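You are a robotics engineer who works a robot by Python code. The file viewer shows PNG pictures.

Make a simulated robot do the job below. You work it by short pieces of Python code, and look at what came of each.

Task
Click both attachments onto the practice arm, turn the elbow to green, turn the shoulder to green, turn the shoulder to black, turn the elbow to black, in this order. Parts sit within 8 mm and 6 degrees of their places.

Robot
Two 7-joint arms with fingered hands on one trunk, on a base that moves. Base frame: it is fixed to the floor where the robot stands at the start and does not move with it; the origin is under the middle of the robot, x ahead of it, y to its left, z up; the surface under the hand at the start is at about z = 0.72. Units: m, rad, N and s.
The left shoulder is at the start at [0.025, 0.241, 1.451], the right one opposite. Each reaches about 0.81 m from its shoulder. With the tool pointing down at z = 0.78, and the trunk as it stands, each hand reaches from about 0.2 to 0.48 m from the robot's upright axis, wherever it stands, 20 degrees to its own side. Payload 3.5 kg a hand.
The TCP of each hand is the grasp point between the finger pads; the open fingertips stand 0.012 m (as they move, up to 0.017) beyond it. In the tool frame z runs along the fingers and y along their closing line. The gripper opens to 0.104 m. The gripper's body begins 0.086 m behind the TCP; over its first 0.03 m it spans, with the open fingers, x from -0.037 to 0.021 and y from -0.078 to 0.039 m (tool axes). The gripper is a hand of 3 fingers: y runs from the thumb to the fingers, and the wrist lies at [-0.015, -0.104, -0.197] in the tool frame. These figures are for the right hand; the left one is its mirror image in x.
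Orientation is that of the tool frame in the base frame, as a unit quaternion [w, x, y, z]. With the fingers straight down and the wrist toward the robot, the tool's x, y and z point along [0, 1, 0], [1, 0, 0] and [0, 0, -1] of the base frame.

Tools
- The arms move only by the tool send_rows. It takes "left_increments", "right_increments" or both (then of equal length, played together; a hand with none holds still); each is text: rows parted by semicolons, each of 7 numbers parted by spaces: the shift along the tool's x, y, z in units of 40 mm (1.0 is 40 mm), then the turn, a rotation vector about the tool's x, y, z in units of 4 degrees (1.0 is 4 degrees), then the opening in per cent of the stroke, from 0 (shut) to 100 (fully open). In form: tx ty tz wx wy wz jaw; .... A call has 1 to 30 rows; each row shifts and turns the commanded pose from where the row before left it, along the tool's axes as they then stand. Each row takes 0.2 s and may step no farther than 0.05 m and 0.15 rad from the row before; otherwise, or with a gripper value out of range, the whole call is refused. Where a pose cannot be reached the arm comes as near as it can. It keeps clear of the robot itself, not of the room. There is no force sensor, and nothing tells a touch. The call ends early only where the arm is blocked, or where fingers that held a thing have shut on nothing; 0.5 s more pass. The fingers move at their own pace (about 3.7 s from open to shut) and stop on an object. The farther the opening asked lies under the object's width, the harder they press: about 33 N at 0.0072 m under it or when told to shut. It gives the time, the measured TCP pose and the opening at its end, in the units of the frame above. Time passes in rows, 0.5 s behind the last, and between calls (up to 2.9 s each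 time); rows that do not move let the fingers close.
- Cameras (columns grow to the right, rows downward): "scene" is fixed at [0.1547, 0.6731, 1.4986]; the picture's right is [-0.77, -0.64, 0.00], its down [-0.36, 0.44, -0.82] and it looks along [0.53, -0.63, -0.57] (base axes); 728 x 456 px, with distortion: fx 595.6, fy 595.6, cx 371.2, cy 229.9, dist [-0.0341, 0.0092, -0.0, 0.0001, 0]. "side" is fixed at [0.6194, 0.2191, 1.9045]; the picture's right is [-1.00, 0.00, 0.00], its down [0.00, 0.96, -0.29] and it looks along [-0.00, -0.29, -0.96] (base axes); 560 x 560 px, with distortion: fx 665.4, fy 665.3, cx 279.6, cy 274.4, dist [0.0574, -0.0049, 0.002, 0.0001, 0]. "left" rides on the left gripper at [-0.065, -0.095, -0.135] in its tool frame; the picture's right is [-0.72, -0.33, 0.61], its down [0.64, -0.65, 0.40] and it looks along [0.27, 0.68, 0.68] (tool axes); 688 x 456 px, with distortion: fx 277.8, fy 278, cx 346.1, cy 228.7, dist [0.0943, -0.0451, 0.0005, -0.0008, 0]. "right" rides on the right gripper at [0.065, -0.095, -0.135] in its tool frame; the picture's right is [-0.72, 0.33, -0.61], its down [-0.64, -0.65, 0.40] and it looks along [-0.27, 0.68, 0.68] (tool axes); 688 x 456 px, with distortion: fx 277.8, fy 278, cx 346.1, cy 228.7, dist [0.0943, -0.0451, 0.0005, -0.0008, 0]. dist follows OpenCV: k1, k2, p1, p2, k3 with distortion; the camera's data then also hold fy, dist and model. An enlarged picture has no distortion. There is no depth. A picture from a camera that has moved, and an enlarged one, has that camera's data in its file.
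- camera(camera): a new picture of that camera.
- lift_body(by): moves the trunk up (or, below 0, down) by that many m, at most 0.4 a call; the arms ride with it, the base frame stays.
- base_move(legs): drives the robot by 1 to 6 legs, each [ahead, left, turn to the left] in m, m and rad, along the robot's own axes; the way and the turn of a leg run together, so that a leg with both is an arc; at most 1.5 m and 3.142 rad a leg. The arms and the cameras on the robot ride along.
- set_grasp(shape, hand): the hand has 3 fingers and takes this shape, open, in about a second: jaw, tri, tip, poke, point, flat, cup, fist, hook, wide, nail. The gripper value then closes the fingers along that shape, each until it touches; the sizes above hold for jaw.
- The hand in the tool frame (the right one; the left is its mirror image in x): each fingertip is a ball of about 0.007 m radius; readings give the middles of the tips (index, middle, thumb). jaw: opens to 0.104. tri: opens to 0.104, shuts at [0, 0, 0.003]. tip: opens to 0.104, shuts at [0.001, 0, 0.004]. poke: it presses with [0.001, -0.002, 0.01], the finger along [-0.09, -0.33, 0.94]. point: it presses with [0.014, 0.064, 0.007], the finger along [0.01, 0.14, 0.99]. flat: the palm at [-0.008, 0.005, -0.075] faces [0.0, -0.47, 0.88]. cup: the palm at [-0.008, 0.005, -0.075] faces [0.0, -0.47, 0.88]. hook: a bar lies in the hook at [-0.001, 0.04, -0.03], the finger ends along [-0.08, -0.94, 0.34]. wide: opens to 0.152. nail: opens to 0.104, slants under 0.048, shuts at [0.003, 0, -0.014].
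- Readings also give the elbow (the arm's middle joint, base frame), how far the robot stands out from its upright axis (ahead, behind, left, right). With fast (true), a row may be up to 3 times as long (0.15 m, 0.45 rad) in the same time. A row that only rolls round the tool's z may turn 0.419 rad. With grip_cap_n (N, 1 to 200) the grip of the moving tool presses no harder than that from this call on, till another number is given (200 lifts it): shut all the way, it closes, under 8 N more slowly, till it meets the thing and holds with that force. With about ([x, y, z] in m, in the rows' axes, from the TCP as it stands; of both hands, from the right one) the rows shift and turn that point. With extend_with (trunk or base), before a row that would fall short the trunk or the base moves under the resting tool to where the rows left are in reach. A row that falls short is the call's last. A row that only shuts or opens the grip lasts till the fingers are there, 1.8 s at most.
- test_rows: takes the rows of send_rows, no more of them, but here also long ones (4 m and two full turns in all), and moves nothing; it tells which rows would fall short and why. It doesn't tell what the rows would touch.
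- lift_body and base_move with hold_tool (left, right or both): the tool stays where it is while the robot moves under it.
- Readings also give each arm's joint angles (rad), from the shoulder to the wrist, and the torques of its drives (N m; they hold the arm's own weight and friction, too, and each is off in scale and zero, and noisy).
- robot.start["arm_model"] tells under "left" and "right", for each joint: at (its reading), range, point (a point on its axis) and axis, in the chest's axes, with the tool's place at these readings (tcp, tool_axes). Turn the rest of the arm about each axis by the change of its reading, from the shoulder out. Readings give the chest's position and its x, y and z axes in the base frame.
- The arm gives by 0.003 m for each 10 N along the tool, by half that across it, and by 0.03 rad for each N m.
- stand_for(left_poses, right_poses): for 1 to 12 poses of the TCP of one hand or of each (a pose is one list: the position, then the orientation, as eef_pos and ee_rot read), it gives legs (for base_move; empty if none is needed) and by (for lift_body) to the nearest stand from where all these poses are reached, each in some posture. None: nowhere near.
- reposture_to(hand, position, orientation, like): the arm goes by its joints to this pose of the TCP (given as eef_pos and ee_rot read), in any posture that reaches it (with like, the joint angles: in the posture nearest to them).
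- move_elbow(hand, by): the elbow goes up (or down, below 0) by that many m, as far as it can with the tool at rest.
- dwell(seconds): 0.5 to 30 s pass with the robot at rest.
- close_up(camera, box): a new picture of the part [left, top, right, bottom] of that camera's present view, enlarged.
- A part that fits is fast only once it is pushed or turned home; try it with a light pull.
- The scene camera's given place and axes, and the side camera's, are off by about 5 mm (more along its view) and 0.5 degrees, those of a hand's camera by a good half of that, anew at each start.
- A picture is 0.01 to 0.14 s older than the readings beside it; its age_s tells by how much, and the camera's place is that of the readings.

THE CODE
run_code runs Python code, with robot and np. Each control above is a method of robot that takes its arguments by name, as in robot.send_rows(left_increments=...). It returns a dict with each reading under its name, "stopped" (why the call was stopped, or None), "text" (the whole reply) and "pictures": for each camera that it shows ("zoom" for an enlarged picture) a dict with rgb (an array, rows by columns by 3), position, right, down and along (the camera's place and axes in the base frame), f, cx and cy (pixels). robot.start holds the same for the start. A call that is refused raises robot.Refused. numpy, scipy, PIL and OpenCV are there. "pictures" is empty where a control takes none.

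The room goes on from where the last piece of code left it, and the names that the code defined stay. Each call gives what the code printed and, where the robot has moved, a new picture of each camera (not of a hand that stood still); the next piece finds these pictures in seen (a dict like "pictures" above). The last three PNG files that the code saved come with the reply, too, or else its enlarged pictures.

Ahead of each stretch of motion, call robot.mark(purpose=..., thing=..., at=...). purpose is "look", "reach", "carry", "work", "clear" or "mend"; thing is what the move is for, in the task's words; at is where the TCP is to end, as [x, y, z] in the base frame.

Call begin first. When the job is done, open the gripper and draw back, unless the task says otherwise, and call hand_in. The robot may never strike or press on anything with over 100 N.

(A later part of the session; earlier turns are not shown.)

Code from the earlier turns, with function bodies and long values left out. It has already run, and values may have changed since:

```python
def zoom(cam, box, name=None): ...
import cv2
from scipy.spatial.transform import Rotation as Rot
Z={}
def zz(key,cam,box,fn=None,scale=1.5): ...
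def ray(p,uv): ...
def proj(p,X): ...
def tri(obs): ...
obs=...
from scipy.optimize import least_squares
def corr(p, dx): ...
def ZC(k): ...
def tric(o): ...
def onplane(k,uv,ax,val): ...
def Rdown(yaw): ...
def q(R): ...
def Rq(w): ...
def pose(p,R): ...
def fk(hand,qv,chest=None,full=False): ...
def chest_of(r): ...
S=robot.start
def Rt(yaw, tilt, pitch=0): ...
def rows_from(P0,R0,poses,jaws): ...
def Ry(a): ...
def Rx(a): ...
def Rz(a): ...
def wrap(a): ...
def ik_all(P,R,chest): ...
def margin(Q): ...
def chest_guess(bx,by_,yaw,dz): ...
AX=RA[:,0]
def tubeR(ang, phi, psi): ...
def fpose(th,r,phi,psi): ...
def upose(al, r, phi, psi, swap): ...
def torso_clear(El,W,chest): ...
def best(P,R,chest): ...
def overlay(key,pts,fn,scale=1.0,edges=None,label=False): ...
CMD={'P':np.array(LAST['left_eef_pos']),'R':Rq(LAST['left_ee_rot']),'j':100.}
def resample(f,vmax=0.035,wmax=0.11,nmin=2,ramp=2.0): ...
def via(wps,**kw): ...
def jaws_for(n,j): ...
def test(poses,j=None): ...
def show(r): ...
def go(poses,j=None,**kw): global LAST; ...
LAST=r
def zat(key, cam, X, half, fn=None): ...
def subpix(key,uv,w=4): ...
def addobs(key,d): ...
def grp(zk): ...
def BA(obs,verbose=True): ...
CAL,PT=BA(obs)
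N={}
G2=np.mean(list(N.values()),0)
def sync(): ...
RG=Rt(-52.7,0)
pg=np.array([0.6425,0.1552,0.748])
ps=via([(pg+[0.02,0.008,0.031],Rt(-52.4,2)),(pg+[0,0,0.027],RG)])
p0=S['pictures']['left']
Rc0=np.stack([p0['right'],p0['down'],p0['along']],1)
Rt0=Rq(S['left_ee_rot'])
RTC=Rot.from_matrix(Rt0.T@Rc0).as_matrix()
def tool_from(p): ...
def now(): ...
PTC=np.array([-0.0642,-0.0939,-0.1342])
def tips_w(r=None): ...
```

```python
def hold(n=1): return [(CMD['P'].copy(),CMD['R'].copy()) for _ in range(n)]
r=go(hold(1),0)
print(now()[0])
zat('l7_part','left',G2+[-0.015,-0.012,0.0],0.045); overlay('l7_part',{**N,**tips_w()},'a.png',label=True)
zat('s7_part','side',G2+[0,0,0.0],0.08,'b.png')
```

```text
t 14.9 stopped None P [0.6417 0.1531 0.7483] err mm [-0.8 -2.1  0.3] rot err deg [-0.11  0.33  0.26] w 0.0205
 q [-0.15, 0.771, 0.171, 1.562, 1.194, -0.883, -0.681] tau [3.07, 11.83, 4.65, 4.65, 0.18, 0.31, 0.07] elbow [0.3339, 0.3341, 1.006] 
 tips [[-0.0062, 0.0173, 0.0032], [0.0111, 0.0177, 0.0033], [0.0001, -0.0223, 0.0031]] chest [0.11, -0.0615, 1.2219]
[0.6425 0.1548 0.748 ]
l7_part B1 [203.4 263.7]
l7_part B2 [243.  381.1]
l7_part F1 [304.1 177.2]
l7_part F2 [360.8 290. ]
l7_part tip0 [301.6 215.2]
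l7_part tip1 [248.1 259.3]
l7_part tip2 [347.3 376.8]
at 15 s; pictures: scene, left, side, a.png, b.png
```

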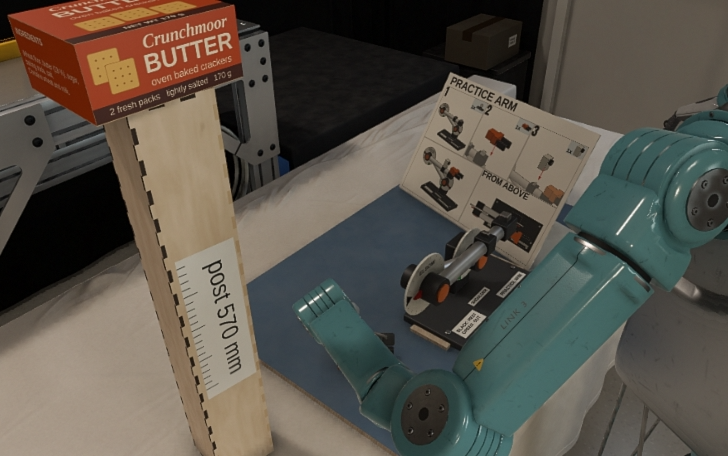

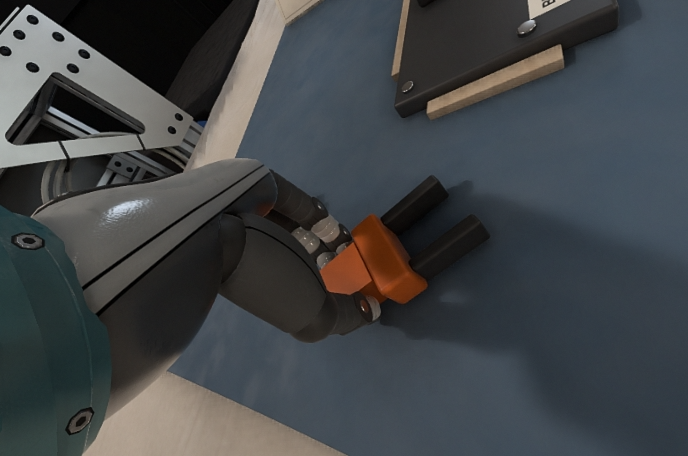

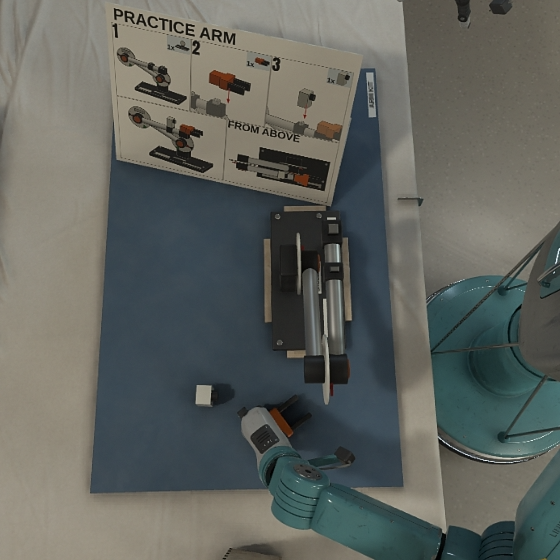

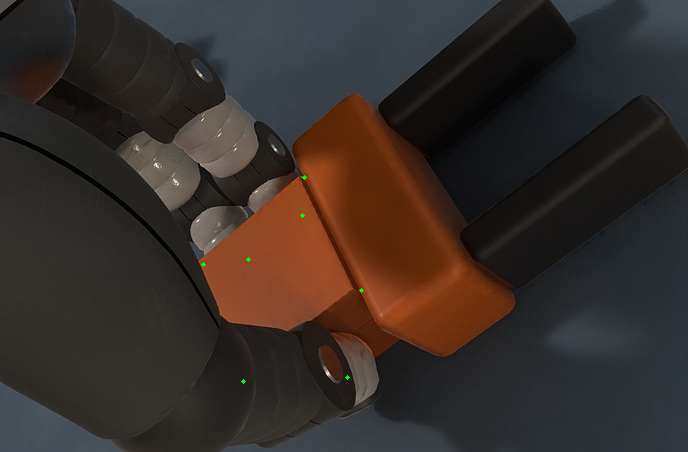

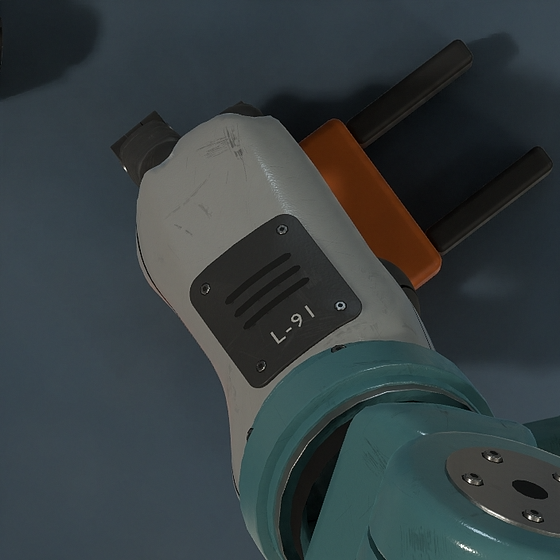

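```python
Sc=(PT['S_mm']+PT['S_mp'])/2+AX*0.0081; sc=(PT['s_mm']+PT['s_mp'])/2+AX*0.0071; print(Sc,sc,PT['S_pm']-PT['S_mm'],PT['s_pm']-PT['s_mm'])
PG_grasp=now(); 
RP=Rt(1.0,0)
hov=np.array([Sc[0]+0.0015,Sc[1]-0.0005,0.957])
robot.mark(purpose='carry',thing='gripper attachment',at=[float(hov[0]),float(hov[1]),0.933])
ps=via([([0.66,0.16,0.83],Rt(-50,0)),([0.665,0.13,0.95],Rt(-38,0)),([0.625,0.0,0.995],Rt(-18,0)),([0.548,-0.13,0.985],Rt(-1,0)),(hov,RP)])
t=test(ps);print(len(ps),t)
if 'every row' in t:
    r=go(ps); print(now()[0])
    zat('l8','left',Sc+[0,-0.01,0.01],0.055,'a.png'); zat('s8','side',Sc+[0,-0.01,0.01],0.08,'b.png'); zat('c8','scene',Sc+[0,-0.01,0.01],0.065,'c.png')
```

```text
[ 0.5374 -0.1449  0.9261] [ 0.5366 -0.0799  0.9231] [0.0162 0.0001 0.0001] [ 0.0141  0.0001 -0.0002]
18 every row is in reach
left fingertips at the last pose, as now bent (base frame): [[0.558, -0.152, 0.953], [0.559, -0.134, 0.954], [0.519, -0.146, 0.955]]
t 19.0 stopped None P [ 0.5404 -0.1467  0.9573] err mm [ 1.5 -1.3  0.3] rot err deg [-0.16 -0.16  0.13] w 0.0196
 q [1.271, 0.559, -1.354, 2.128, 0.637, -1.993, 1.866] tau [8.41, 1.61, 5.75, 2.04, -0.54, -0.09, 0.01] elbow [0.5364, 0.1253, 1.1135] 
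 tips [[-0.0057, 0.0173, 0.0034], [0.0109, 0.0181, 0.0044], [0.0001, -0.0223, 0.0031]] chest [0.1101, -0.0615, 1.2217]
[ 0.5408 -0.1472  0.9571]
at 19 s; pictures: scene, left, side, a.png, b.png, c.png
```

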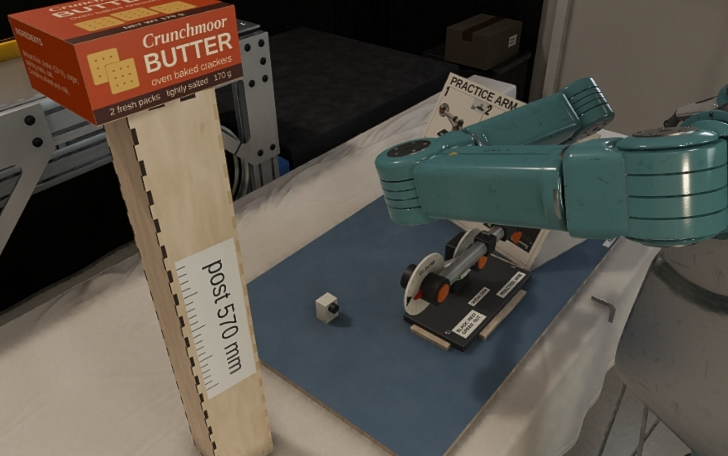

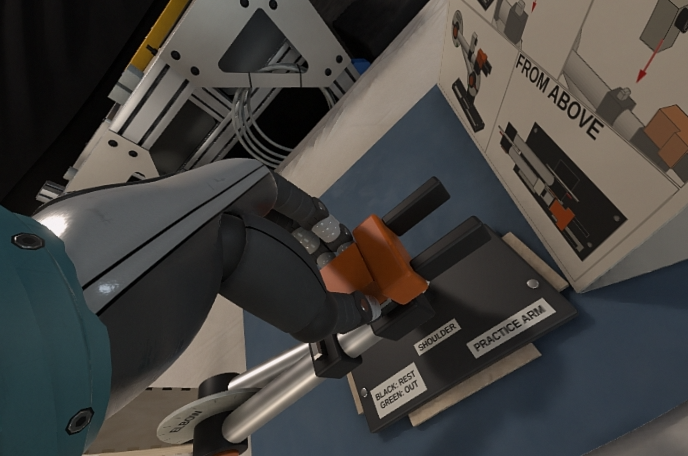

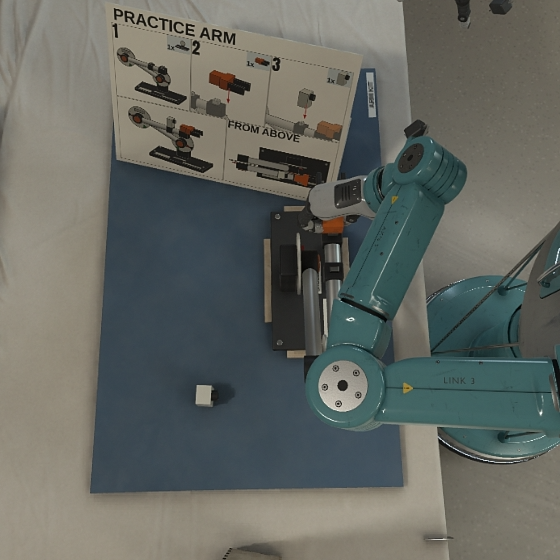

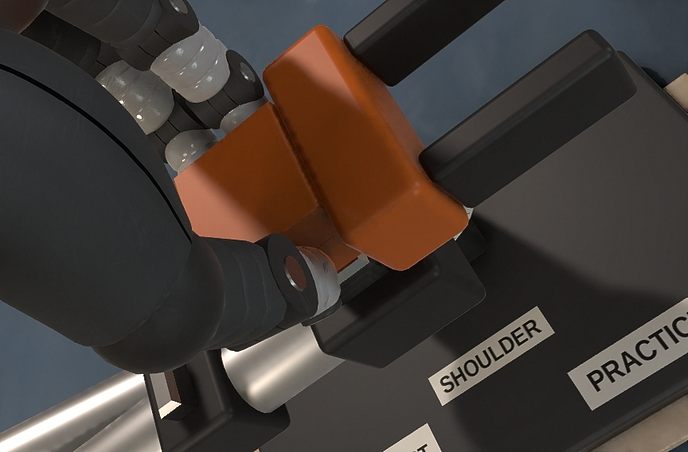

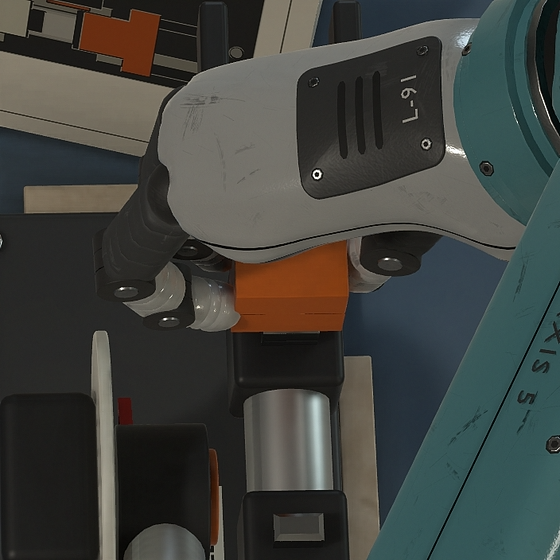

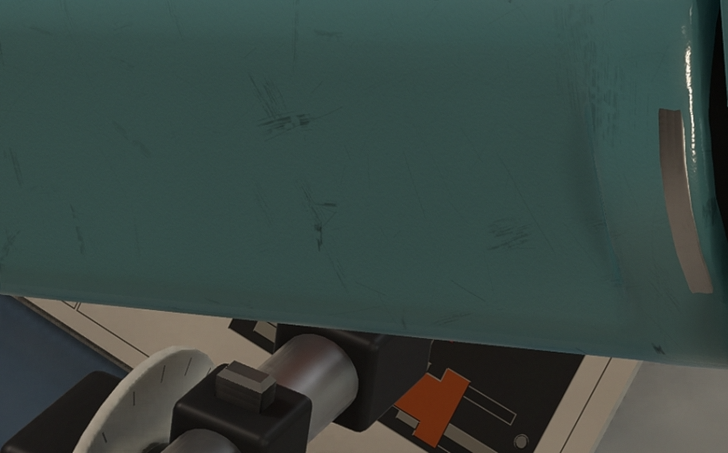

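```python
zz('l8_a','left',[290,260,440,380]); overlay('l8_a',PT,'a.png',scale=1.5,label=True)
zz('l8_b','left',[350,270,580,435]); overlay('l8_b',PT,'b.png',scale=1.5,label=True)
zz('s8_a','side',[285,170,385,280]); overlay('s8_a',PT,'c.png',scale=2,label=True)
```

```text
l8_a S_pm [415.2  84.3]
l8_a S_mm [453.2 157.5]
l8_a S_mp [384.  207.9]
l8_a S_pp [358.  132.8]
l8_a s_pm [167.7 291.8]
l8_a s_mm [185.  358.2]
l8_a s_mp [157.5 378.6]
l8_a s_pp [146.2 311.6]
l8_a Ct_pm [33.4 94.6]
l8_a Ct_mm [ 40.5 138.2]
l8_a Cb_mp [ 62.5 192.1]
l8_a Cb_mm [105.7 159.6]
l8_a Cb_pp [ 54.8 148.9]
l8_a LB_pm [532.7 387.1]
l8_a LS_mp [553.9 362.6]
l8_b S_pm [124.3  37.4]
l8_b S_mm [152.1  91.1]
l8_b S_mp [101.4 128. ]
l8_b S_pp [82.3 73. ]
l8_b scr_mm [536.8  38.2]
l8_b scr_mp [ 70.  341.8]
l8_b LB_pp [ 88.1 337.7]
l8_b LB_mp [114.3 411. ]
l8_b LB_mm [245.8 331.4]
l8_b LB_pm [210.4 259.4]
l8_b LP_pm [562.7  77.1]
l8_b LP_mm [597.5 113.8]
l8_b LP_mp [380.3 245.8]
l8_b LP_pp [355.3 206.4]
l8_b LS_mp [225.9 241.4]
l8_b cl_mp [206.7 430.3]
l8_b cl_mm [555.  230.6]
s8_a S_pm [242.6 273.3]
s8_a S_mm [295.1 272.9]
s8_a S_mp [297.  322.1]
s8_a S_pp [242.7 322.6]
s8_a s_pm [254.1 491.2]
s8_a s_mm [300.7 490.4]
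s8_a s_mp [301.6 515.5]
s8_a s_pp [254.4 516.3]
s8_a scr_mm [198.3 232.2]
s8_a LP_pm [239.4 241.6]
s8_a LP_mm [282.3 241.3]
s8_a LP_mp [292.9 477.2]
s8_a LP_pp [247.9 477.3]
s8_a cl_mm [344.8 343.7]
at 19 s; pictures: a.png, b.png, c.png
```

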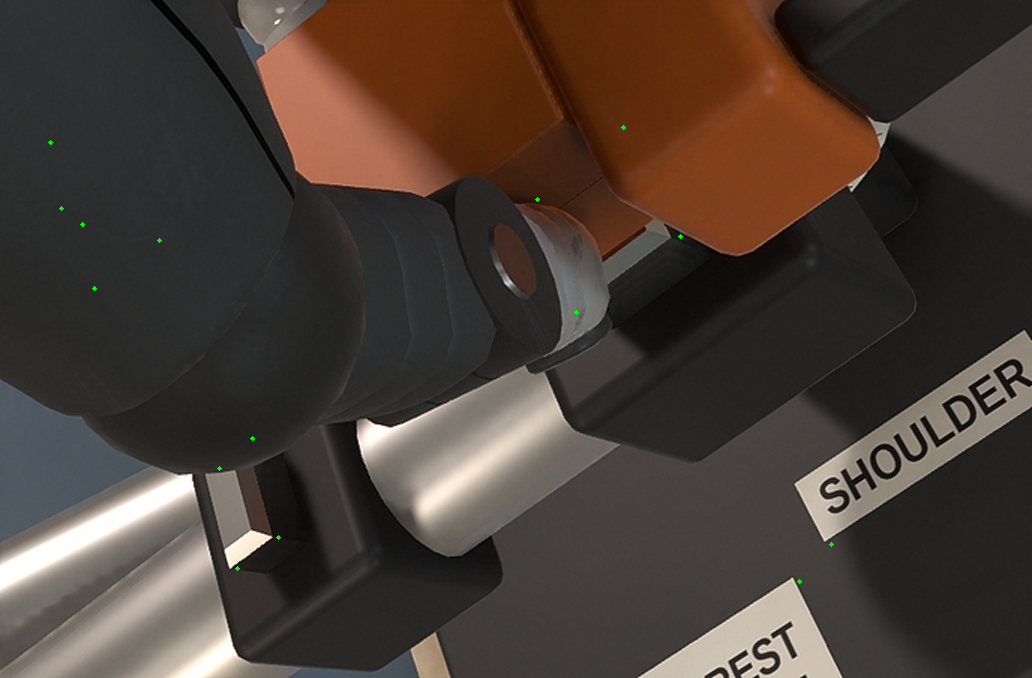

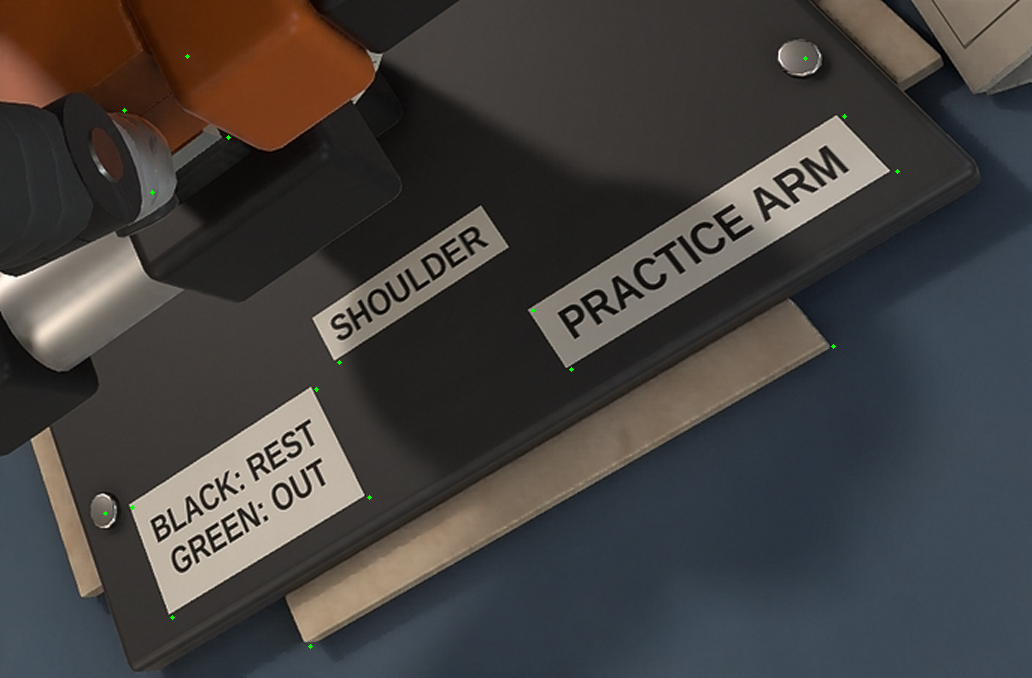

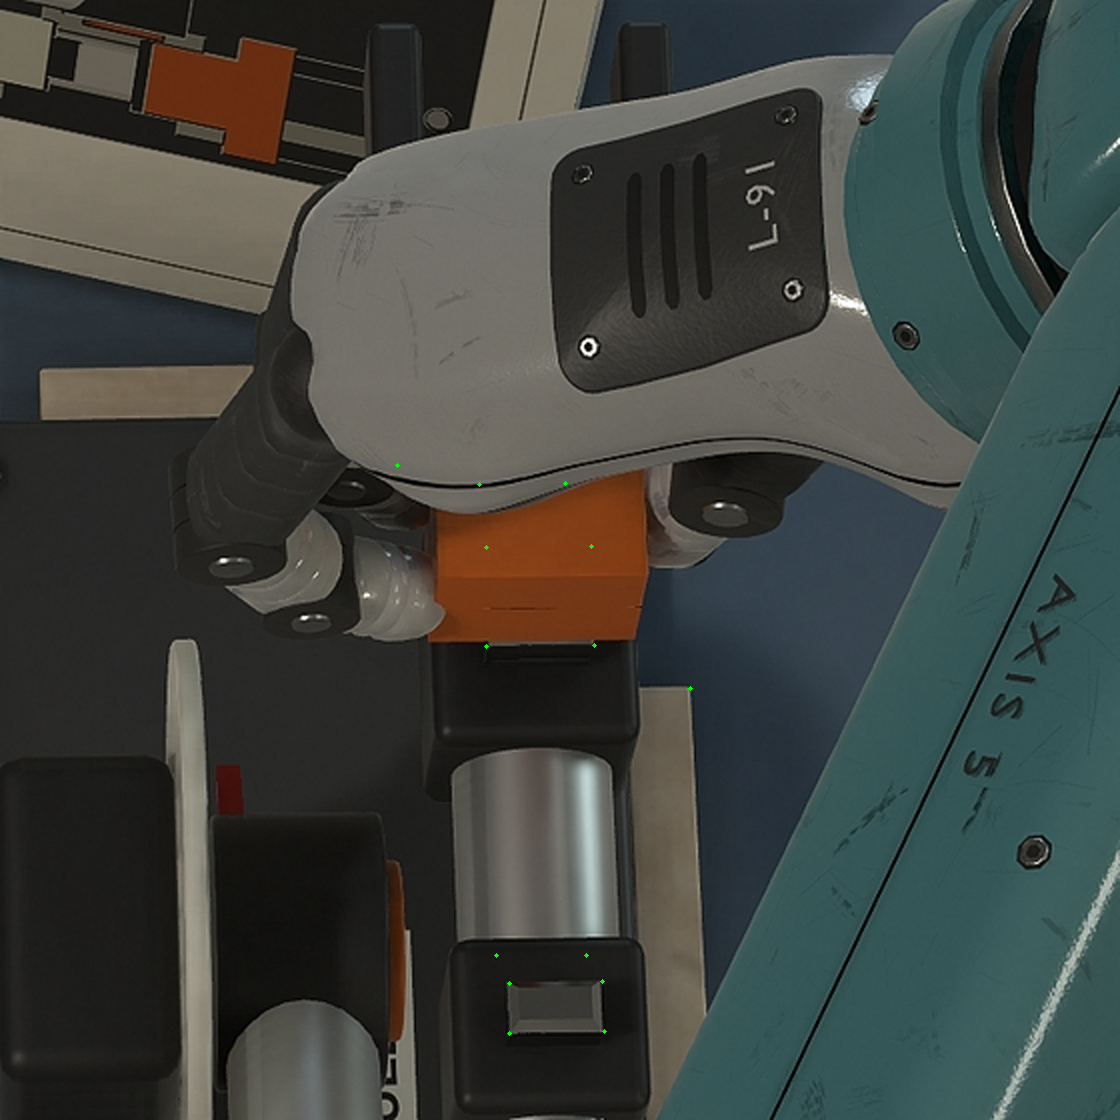

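```python
addobs('l8_a',{'S_mm':(448,158),'s_mm':(181.3,357.3),'s_mp':(153.3,378.5),'LB_pm':(528.5,385.3),'LS_mp':(550,360.6)})
addobs('l8_b',{'scr_mm':(533.3,38),'scr_mp':(68,340),'LB_pp':(86,336.5),'LB_mp':(112,409.3),'LB_mm':(242.6,330),'LB_pm':(207.3,258),'LP_pm':(558,76.6),'LP_mm':(593.3,113.3),'LP_mp':(377.3,245.2),'LP_pp':(352,206),'LS_mp':(222.6,240.5)})
addobs('l4_c',{'Ct_pm':(214,123),'Ct_mm':(323.5,70),'Ct_mp':(298,250),'Ct_pp':(186,292),'Cb_mp':(473,356),'Cb_mm':(491,191),'Cb_pp':(358,387)})
PT1=dict(PT); CAL,PT=BA(obs)
for k in ['S_mm','S_mp','S_pm','s_mm','s_mp','s_pm','Ct_pm','Cb_mp','B1','LB_mp','LP_mm']: print(k,PT[k],((PT[k]-PT1[k])*1000).round(1))
DP={}
def ZC(k): return corr(Z[k],CAL[Z[k]['cam']]+DP.get(grp(k),0))
def localize(g,ob):
    # ob: list of (key, world point, uv)
    def f(d):
        return np.concatenate([(proj(corr(Z[k],CAL['left']+d),X)[0]-uv)/0.8 for k,X,uv in ob]+[d/np.array([.0008]*3+[.002]*3)])
    s=least_squares(f,np.zeros(6),x_scale=1e-3,loss='soft_l1',f_scale=2); DP[g]=s.x; print(g,s.x,'res',(s.fun[:-6]*0.8).round(1))
localize('l8',[(zk,PT[k],uv) for k in obs for zk,uv in obs[k] if grp(zk)=='l8'])
gw=np.mean([np.linalg.norm(PT['B1']-PT['B2']),np.linalg.norm(PT['F1']-PT['F2'])]); gl=np.mean([np.linalg.norm(PT['B1']-PT['F1']),np.linalg.norm(PT['B2']-PT['F2'])]); gh=PT['B2'][2]-PT['Cb_mp'][2]
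print(gw,gl,gh)
GM={'B1':[gw/2,gl/2,gh],'B2':[-gw/2,gl/2,gh],'F1':[gw/2,-gl/2,gh],'F2':[-gw/2,-gl/2,gh],'B1b':[gw/2,gl/2,0],'B2b':[-gw/2,gl/2,0],'F1b':[gw/2,-gl/2,0],'F2b':[-gw/2,-gl/2,0]}
GM={k:np.array(v) for k,v in GM.items()}
def fitpose(M,ob,p0,R0=np.eye(3),rs=0.03):
    def f(x):
        R=Rot.from_rotvec(x[3:]).as_matrix()@R0
        return np.concatenate([(proj(ZC(k),x[:3]+R@M[n])[0]-uv) for k,n,uv in ob]+[x[3:]/rs])
    s=least_squares(f,np.concatenate([p0,np.zeros(3)]),x_scale=1e-3)
    C=np.linalg.inv(s.jac.T@s.jac); sd=np.sqrt(np.diag(C))
    print('pos',s.x[:3],'rot deg',np.degrees(s.x[3:]).round(2),'sd',(sd[:3]*1000).round(2),np.degrees(sd[3:]).round(2),'res',s.fun[:-3].round(1))
    return s.x[:3],Rot.from_rotvec(s.x[3:]).as_matrix()@R0
def sc_(uv,s): return (np.array(uv)+0.5)/s-0.5
ob=[('l8_a','B1',sc_((256,62),1.5)),('l8_a','F2',sc_((564,119),1.5)),('l8','F1',(271,101)),('s8_a','B1',sc_((437,577),2)),('s8_a','B2',sc_((646,574),2)),('s8_a','B1b',sc_((429,641),2)),('s8_a','B2b',sc_((636,639),2))]
gp,gR=fitpose(GM,ob,np.array([0.537,-0.145,0.94]))
Sc=(PT['S_mp']+PT['S_pm'])/2; sc=(PT['s_mp']+PT['s_pm'])/2
print('stud',Sc,sc,'yaw',np.degrees(np.arctan2(*(PT['LP_mm']-PT['LP_mp'])[[0,1]]*[1,-1])),np.degrees(np.arctan2(*(PT['scr_mm']-PT['scr_mp'])[[0,1]]*[1,-1])),'off',(gp-Sc)*1000)
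W={k:gp+gR@v for k,v in GM.items()}
ed=[(W[a],W[b]) for a,b in [('B1','B2'),('B1','F1'),('B2','F2'),('F1','F2'),('B2b','F2b'),('B1b','B2b'),('B2','B2b'),('B1','B1b')]]
for sx in (-1,1): ed.append((gp+gR@[sx*0.0185,-0.034,0.022],gp+gR@[sx*0.0185,-0.074,0.022]))
overlay('l8',{},'a.png',scale=1.5,edges=ed);overlay('s8_a',{},'b.png',scale=1.5,edges=ed)
```

```text
cost 66.06929278691945 431
scene [ 0.0041 -0.0019  0.0076 -0.0031 -0.0067  0.0025]
side [-0.0032  0.0005  0.0023 -0.0056  0.001   0.0013]
left [ 0.0007  0.0027 -0.0047  0.0027 -0.0016  0.0017]
right [-0.0002 -0.0012  0.0003 -0.0026 -0.0037 -0.0031]
l [-0.0001  0.     -0.0001  0.0015 -0.0006 -0.0004]
l1 [ 0.      0.0002  0.0001  0.0008  0.0007 -0.0004]
l2 [-0.0002 -0.      0.0001  0.0003 -0.0007  0.0006]
l3 [ 0.      0.     -0.0002 -0.0003  0.0001  0.0002]
l4 [ 0.0001 -0.      0.0002 -0.0006 -0.0003  0.0005]
l8 [ 0.0001 -0.0001 -0.0001 -0.001   0.0005 -0.0001]
r [-0.     -0.0001  0.     -0.0004 -0.0006 -0.0005]
S_mm [ 0.529  -0.1523  0.9267] [-0.4  0.7  0.6]
S_mp [ 0.5289 -0.1363  0.9267] [-0.4  0.7  0.6]
S_pm [ 0.5451 -0.1522  0.9268] [-0.4  0.7  0.6]
s_mm [ 0.5291 -0.0833  0.9239] [-0.4  0.6  0.6]
s_mp [ 0.529  -0.0754  0.9237] [-0.5  0.7  0.7]
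s_pm [ 0.5432 -0.0831  0.9236] [-0.5  0.7  0.6]
Ct_pm [0.7606 0.078  0.7738] [-0.8  0.8  1.1]
Cb_mp [0.7368 0.1095 0.7323] [-0.8  0.8  1. ]
B1 [0.7539 0.1901 0.7577] [-0.8  0.7  1. ]
LB_mp [ 0.5122 -0.0072  0.7486] [-0.5  0.7  0.8]
LP_mm [ 0.5162 -0.2324  0.7487] [-0.4  1.   0.8]
l8 [ 0.0001 -0.0001 -0.0002 -0.0011  0.0005 -0.0001] res [-0.  -0.1 -0.1  0.2  0.1 -0.3 -0.2 -0.1 -0.1  0.2 -0.2 -0.1 -0.2  0.   0.1  0.   0.2  0.1  0.2  0.2  0.4  0.1 -0.1  0.1 -0.3 -0.2 -0.  -0.3 -0.   0.4  0.4
 -0.2]
0.030577607953472245 0.030902841942563194 0.025501201800910978
pos [ 0.5396 -0.1467  0.9419] rot deg [ 1.4   0.59 -0.26] sd [0.18 0.21 0.18] [0.44 0.4  0.24] res [ 0.8 -1.5 -0.  -0.7 -0.7  0.1  1.5  0.3  1.1  1.4  1.1  0.1 -0.8  0.7]
stud [ 0.537  -0.1443  0.9267] [ 0.5361 -0.0793  0.9237] yaw 0.7816538830493183 0.7271480082134981 off [ 2.5774 -2.4513 15.132 ]
at 19 s; pictures: a.png, b.png
```

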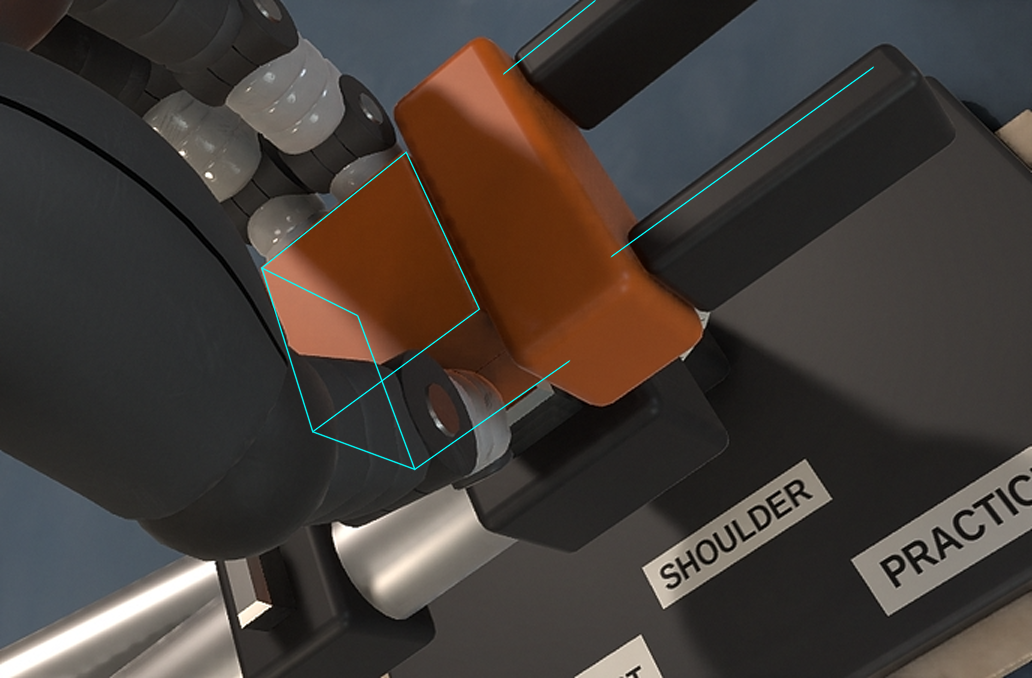

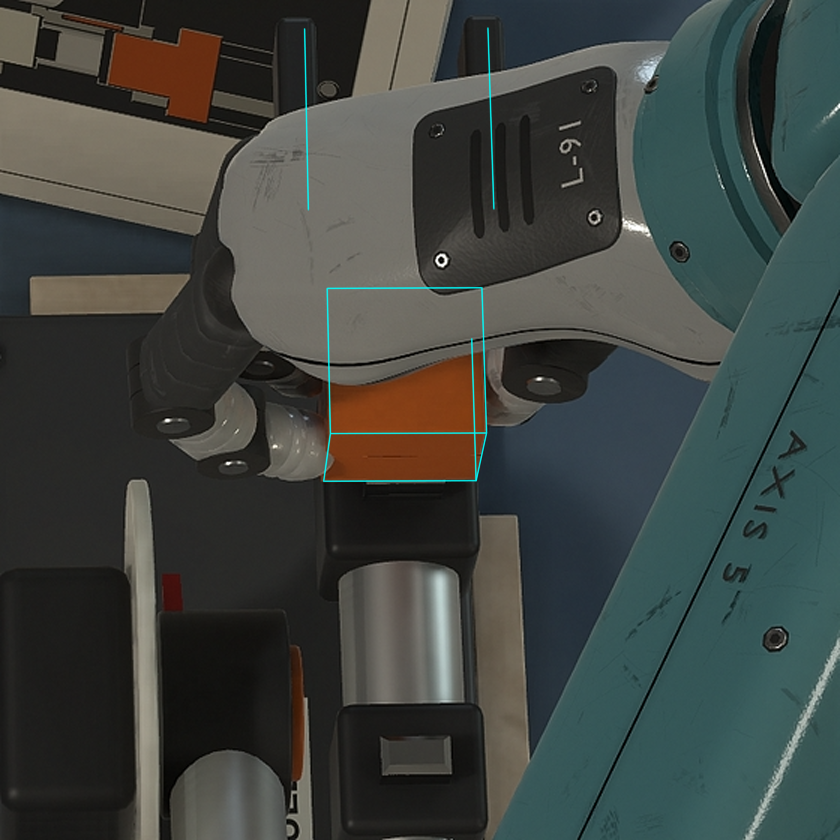

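```python
GM['T1']=np.array([0.0188,-0.0765,0.022]);GM['T2']=np.array([-0.0188,-0.0765,0.022])
P=CMD['P'].copy();R=CMD['R']
r=go([(P+[-0.0018,0.0019,-0.004],R),(P+[-0.0025,0.0026,-0.009],R),(P+[-0.0025,0.0026,-0.0115],R)]); print(now()[0])
def track(k0,k1,uv,h=14,s=40,guess=(0,0)):
    a=cv2.cvtColor(np.ascontiguousarray(Z[k0]['rgb']),cv2.COLOR_RGB2LAB).astype(np.float32); b=cv2.cvtColor(np.ascontiguousarray(Z[k1]['rgb']),cv2.COLOR_RGB2LAB).astype(np.float32)
    t=cv2.getRectSubPix(a,(2*h+1,2*h+1),tuple(map(float,uv))); c=np.array(uv,float)+guess
    w=cv2.getRectSubPix(b,(2*(h+s)+1,2*(h+s)+1),tuple(map(float,c)))
    m=cv2.matchTemplate(w,t,cv2.TM_CCOEFF_NORMED); y,x=np.unravel_index(m.argmax(),m.shape)
    dx=dy=0
    if 0<x<2*s and 0<y<2*s:
        dx=0.5*(m[y,x-1]-m[y,x+1])/(m[y,x-1]-2*m[y,x]+m[y,x+1]); dy=0.5*(m[y-1,x]-m[y+1,x])/(m[y-1,x]-2*m[y,x]+m[y+1,x])
    return c+[x-s+dx,y-s+dy],m.max()
def reloc(g,g0='l8',skip=()):
    ob=[]
    for k in obs:
        if k in skip: continue
        for zk,uv in obs[k]:
            if grp(zk)==g0:
                k1=zk.replace(g0,g); pr=proj(ZC(k1),PT[k])[0]
                if not(15<pr[0]<673 and 15<pr[1]<437): continue
                u,sc_r=track(zk,k1,uv,h=10,s=10,guess=pr-np.array(uv))
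                if sc_r>0.85: ob.append((k1,PT[k],u))
    localize(g,ob)
zz('l9_a','left',[290,260,440,380]); zz('l9_b','left',[350,270,580,435]); zz('s9_a','side',[285,170,385,280])
reloc('l9',skip=('S_mm',))
ob0=ob+[('s8_a','T1',sc_((395,26),2)),('s8_a','T2',sc_((644,24),2))]
gp0,gR0=fitpose(GM,ob0,gp)
Z['l9']=dict(Z['l9_a']); Z['l9'].update({k:Z['l8'][k] for k in ('f','cx','cy')})
ob9=[]
for k,n,uv in ob0:
    k1=k.replace('8','9')
    if k=='l8': u,s=uv,1
    else: u,s=track(k,k1,uv,h=8,s=8,guess=proj(ZC(k1),gp0+gR0@GM[n]+[-0.0025,0.0026,-0.0115])[0]-uv if k[0]=='s' else (0,0))
    print(k1,n,u,s); ob9.append((k1,n,u))
gp,gR=fitpose(GM,ob9,gp); print('off',(gp-Sc)*1000)
W={k:gp+gR@v for k,v in GM.items()}
overlay('l9_a',{**PT,**W},'a.png',scale=1.5);overlay('s9_a',W,'b.png',scale=2)
```

```text
t 19.9 stopped None P [ 0.5392 -0.1439  0.9468] err mm [ 2.8 -1.1  1.3] rot err deg [-0.16 -0.    0.05] w 0.0196
 q [1.326, 0.579, -1.457, 2.133, 0.668, -1.932, 1.936] tau [8.74, 0.62, 5.88, 1.36, -0.51, -0.24, 0.07] elbow [0.5373, 0.1287, 1.1282] 
 tips [[-0.0057, 0.0173, 0.0034], [0.0109, 0.0181, 0.0044], [0.0001, -0.0223, 0.0031]] chest [0.1099, -0.0615, 1.2219]
[ 0.5377 -0.144   0.9454]
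l9 [-0.0007 -0.001  -0.0002 -0.0004 -0.0003 -0.0002] res [-0.4  0.   0.1 -0.3  0.  -0.3 -0.3  0.3 -0.1 -0.1 -0.   0.2  0.   0.   0.2  0.1  0.2  0.1  0.2  0.  -0.2 -0.  -0.3 -0.2 -0.1 -0.3 -0.   0.4  0.5 -0.1]
pos [ 0.5398 -0.1465  0.9417] rot deg [1.76 0.49 0.28] sd [0.16 0.13 0.16] [0.29 0.37 0.14] res [ 0.3 -0.8  0.9 -2.1 -1.1  0.1  1.4  1.   1.   1.3  0.9  1.3 -1.   1.1  1.2  0.   0.6 -0.5]
l9_a B1 [170.5035  41.1783] 0.99946034
l9_a F2 [375.866   79.1287] 0.9922546
l9 F1 (271, 101) 1
s9_a B1 [222.9402 311.6274] 0.98357207
s9_a B2 [326.7126 309.4509] 0.9834626
s9_a B1b [219.2412 342.4143] 0.9644735
s9_a B2b [322.7808 335.0501] 0.66713893
s9_a T1 [202.7173  37.4403] 0.96735877
s9_a T2 [326.1764  36.6986] 0.94526356
pos [ 0.5375 -0.1435  0.9311] rot deg [1.62 0.79 0.31] sd [0.16 0.13 0.17] [0.3  0.37 0.14] res [ 0.7 -0.6  0.7 -3.  -1.  -0.2  2.1  0.1  1.5  0.8  1.6  0.6 -1.2  6.5  1.  -0.7  0.5 -1.8]
off [0.4569 0.7704 4.3271]
at 20 s; pictures: scene, left, side, a.png, b.png
```

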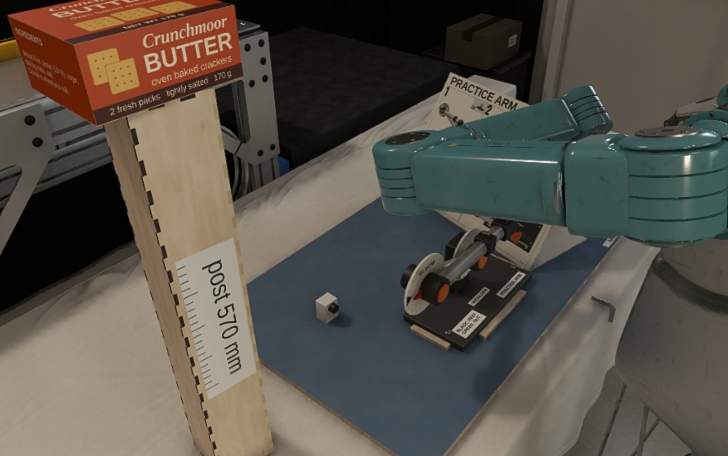

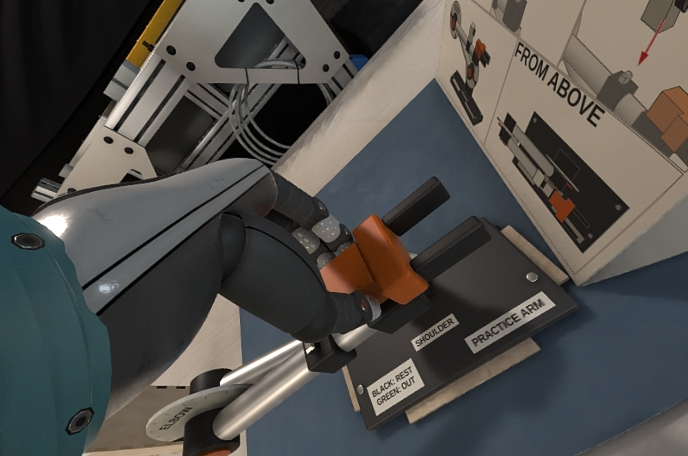

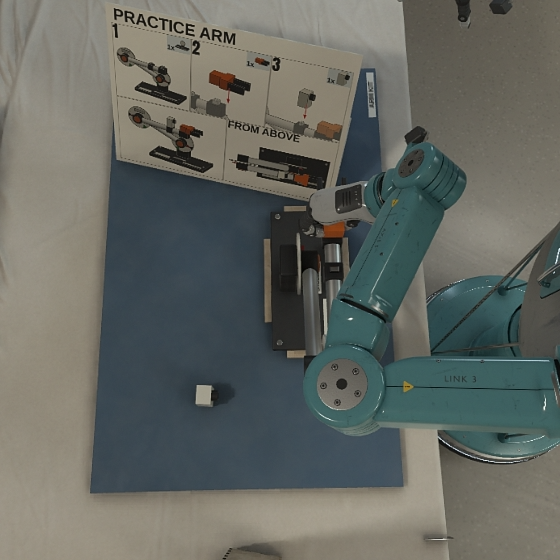

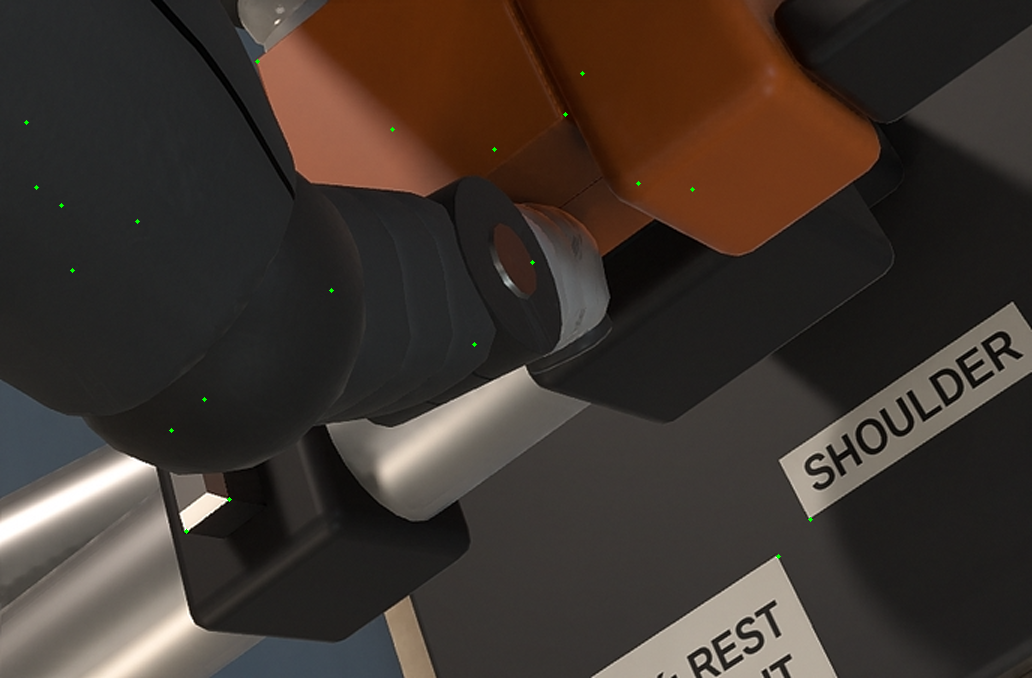

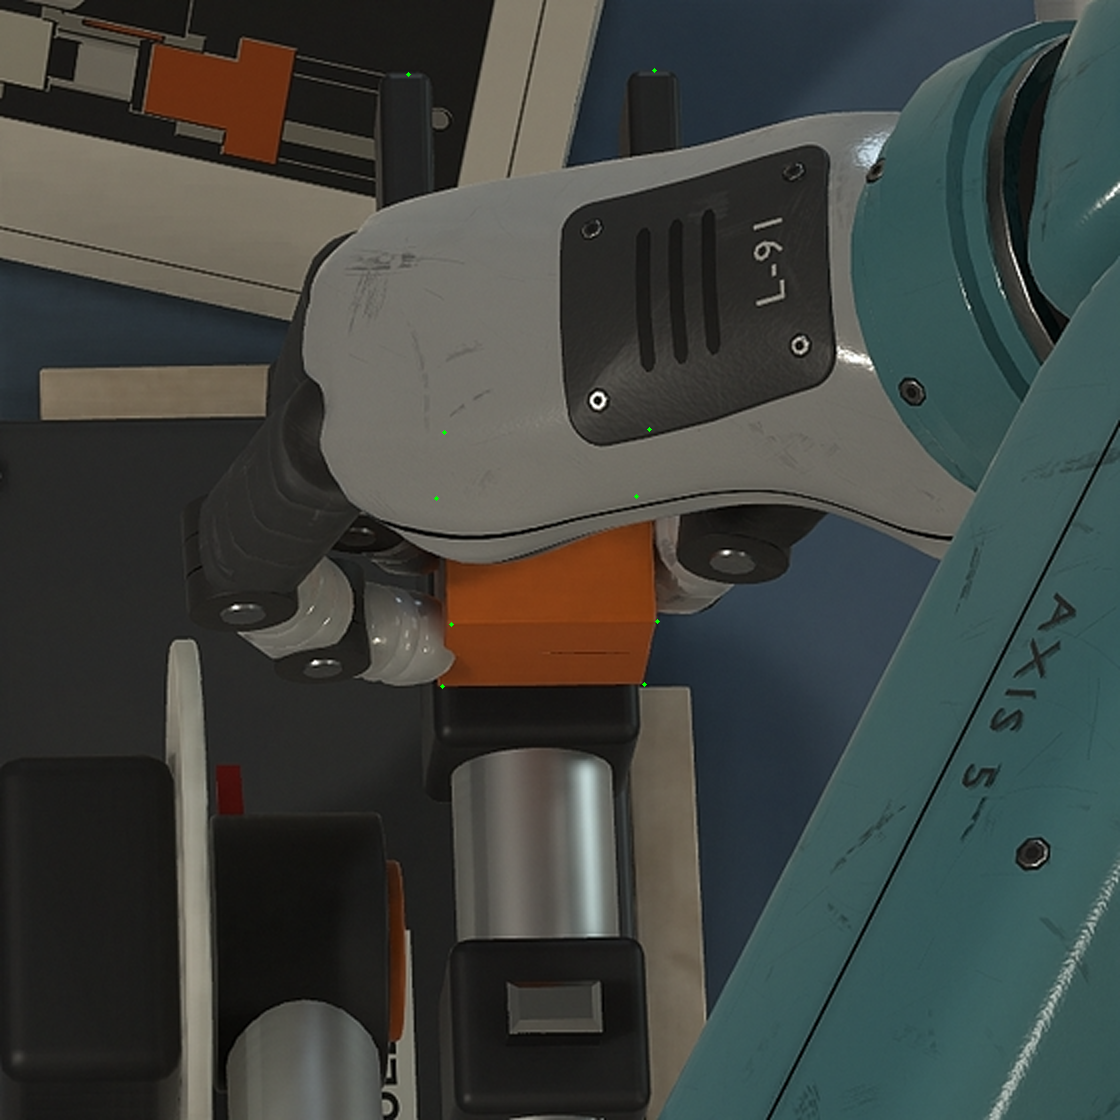

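```python
P=CMD['P'].copy();R=Rx(np.radians(-0.8))@CMD['R']
robot.mark(purpose='work',thing='click gripper attachment onto the practice arm',at=[float(P[0]),float(P[1]),float(P[2]-0.016)])
tau0=np.array(LAST['left_joint torques'])
r=go([(P+[-0.0006,-0.0003,-dz],R) for dz in (0.002,0.005,0.008,0.011,0.014,0.016)]); print(now()[0])
def force(r,tau0):
    P,T,pts,axs=fk('left',r['left_joint angles'],chest_of(r),True)
    J=np.cross(axs,P-pts); w=np.array([.5,.5,.4,.4,.15,.15,.1])
    return -np.linalg.lstsq(J/w[:,None],(np.array(r['left_joint torques'])-tau0)/w,rcond=None)[0]
print('force on hand',force(r,tau0))
def measure(n,shift):
    zz('l%s_a'%n,'left',[290,260,440,380]); zz('l%s_b'%n,'left',[350,270,580,435]); zz('s%s_a'%n,'side',[285,170,385,280])
    reloc('l%s'%n,skip=('S_mm','s_mm','s_mp'))
    o=[]
    for k,nm,uv in ob9:
        if k=='l9' or nm=='B2b': continue
        k1=k.replace('9',str(n))
        u,s=track(k,k1,uv,h=8,s=14,guess=proj(ZC(k1),gp+gR@GM[nm]+shift)[0]-uv if k[0]=='s' else (0,0))
        print(k1,nm,u.round(1),(u-uv).round(1),round(float(s),2))
        if s>0.8:o.append((k1,nm,u))
    p,R=fitpose(GM,o,gp); print('off',(p-Sc)*1000)
    W={k:p+R@v for k,v in GM.items()}
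    overlay('l%s_a'%n,{**PT,**W},'a.png',scale=1.5);overlay('s%s_a'%n,{**PT,**W},'b.png',scale=1.5)
    return p,R
m=measure(10,[-0.0006,-0.0003,-0.013])
```

```text
t 21.3 stopped None P [ 0.5383 -0.1446  0.9319] err mm [ 2.5 -1.5  2.4] rot err deg [-0.25 -0.09  0.14] w 0.0198
 q [1.354, 0.59, -1.536, 2.126, 0.667, -1.871, 1.99] tau [7.27, 1.08, 4.17, -0.08, -0.5, -0.1, 0.06] elbow [0.5403, 0.1321, 1.1332] 
 tips [[-0.0057, 0.0173, 0.0034], [0.0109, 0.0181, 0.0044], [0.0001, -0.0223, 0.0031]] chest [0.1104, -0.0615, 1.2214]
[ 0.5381 -0.1441  0.932 ]
force on hand [-3.1713  1.1757  6.8521]
l10 [-0.0002 -0.0003 -0.0003 -0.0005 -0.0008 -0.0006] res [-0.4  0.3 -0.  -0.1 -0.2  0.2 -0.1  0.1  0.3  0.1  0.3  0.1  0.2  0.  -0.2 -0.2 -0.3 -0.4  0.  -0.4 -0.1  0.4  0.4 -0.2]
l10_a B1 [169.7  41.5] [-0.8  0.4] 0.97
l10_a F2 [374.7  81.1] [-1.1  1.9] 0.95
s10_a B1 [221.5 326.9] [-1.5 15.3] 0.98
s10_a B2 [323.9 325. ] [-2.8 15.6] 0.98
s10_a B1b [218.8 356.3] [-0.4 13.8] 0.93
s10_a T1 [202.6  53.6] [-0.1 16.1] 0.52
s10_a T2 [323.4  53. ] [-2.7 16.3] 0.97
pos [ 0.5373 -0.1436  0.9175] rot deg [0.67 0.11 0.07] sd [0.23 0.18 0.18] [0.41 0.51 0.17] res [-0.2 -0.9  0.9 -2.8  2.1  1.4  1.5  2.7 -0.3  1.3  2.   0.1]
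off [ 0.2608  0.6985 -9.2537]
at 21 s; pictures: scene, left, side, a.png, b.png
```

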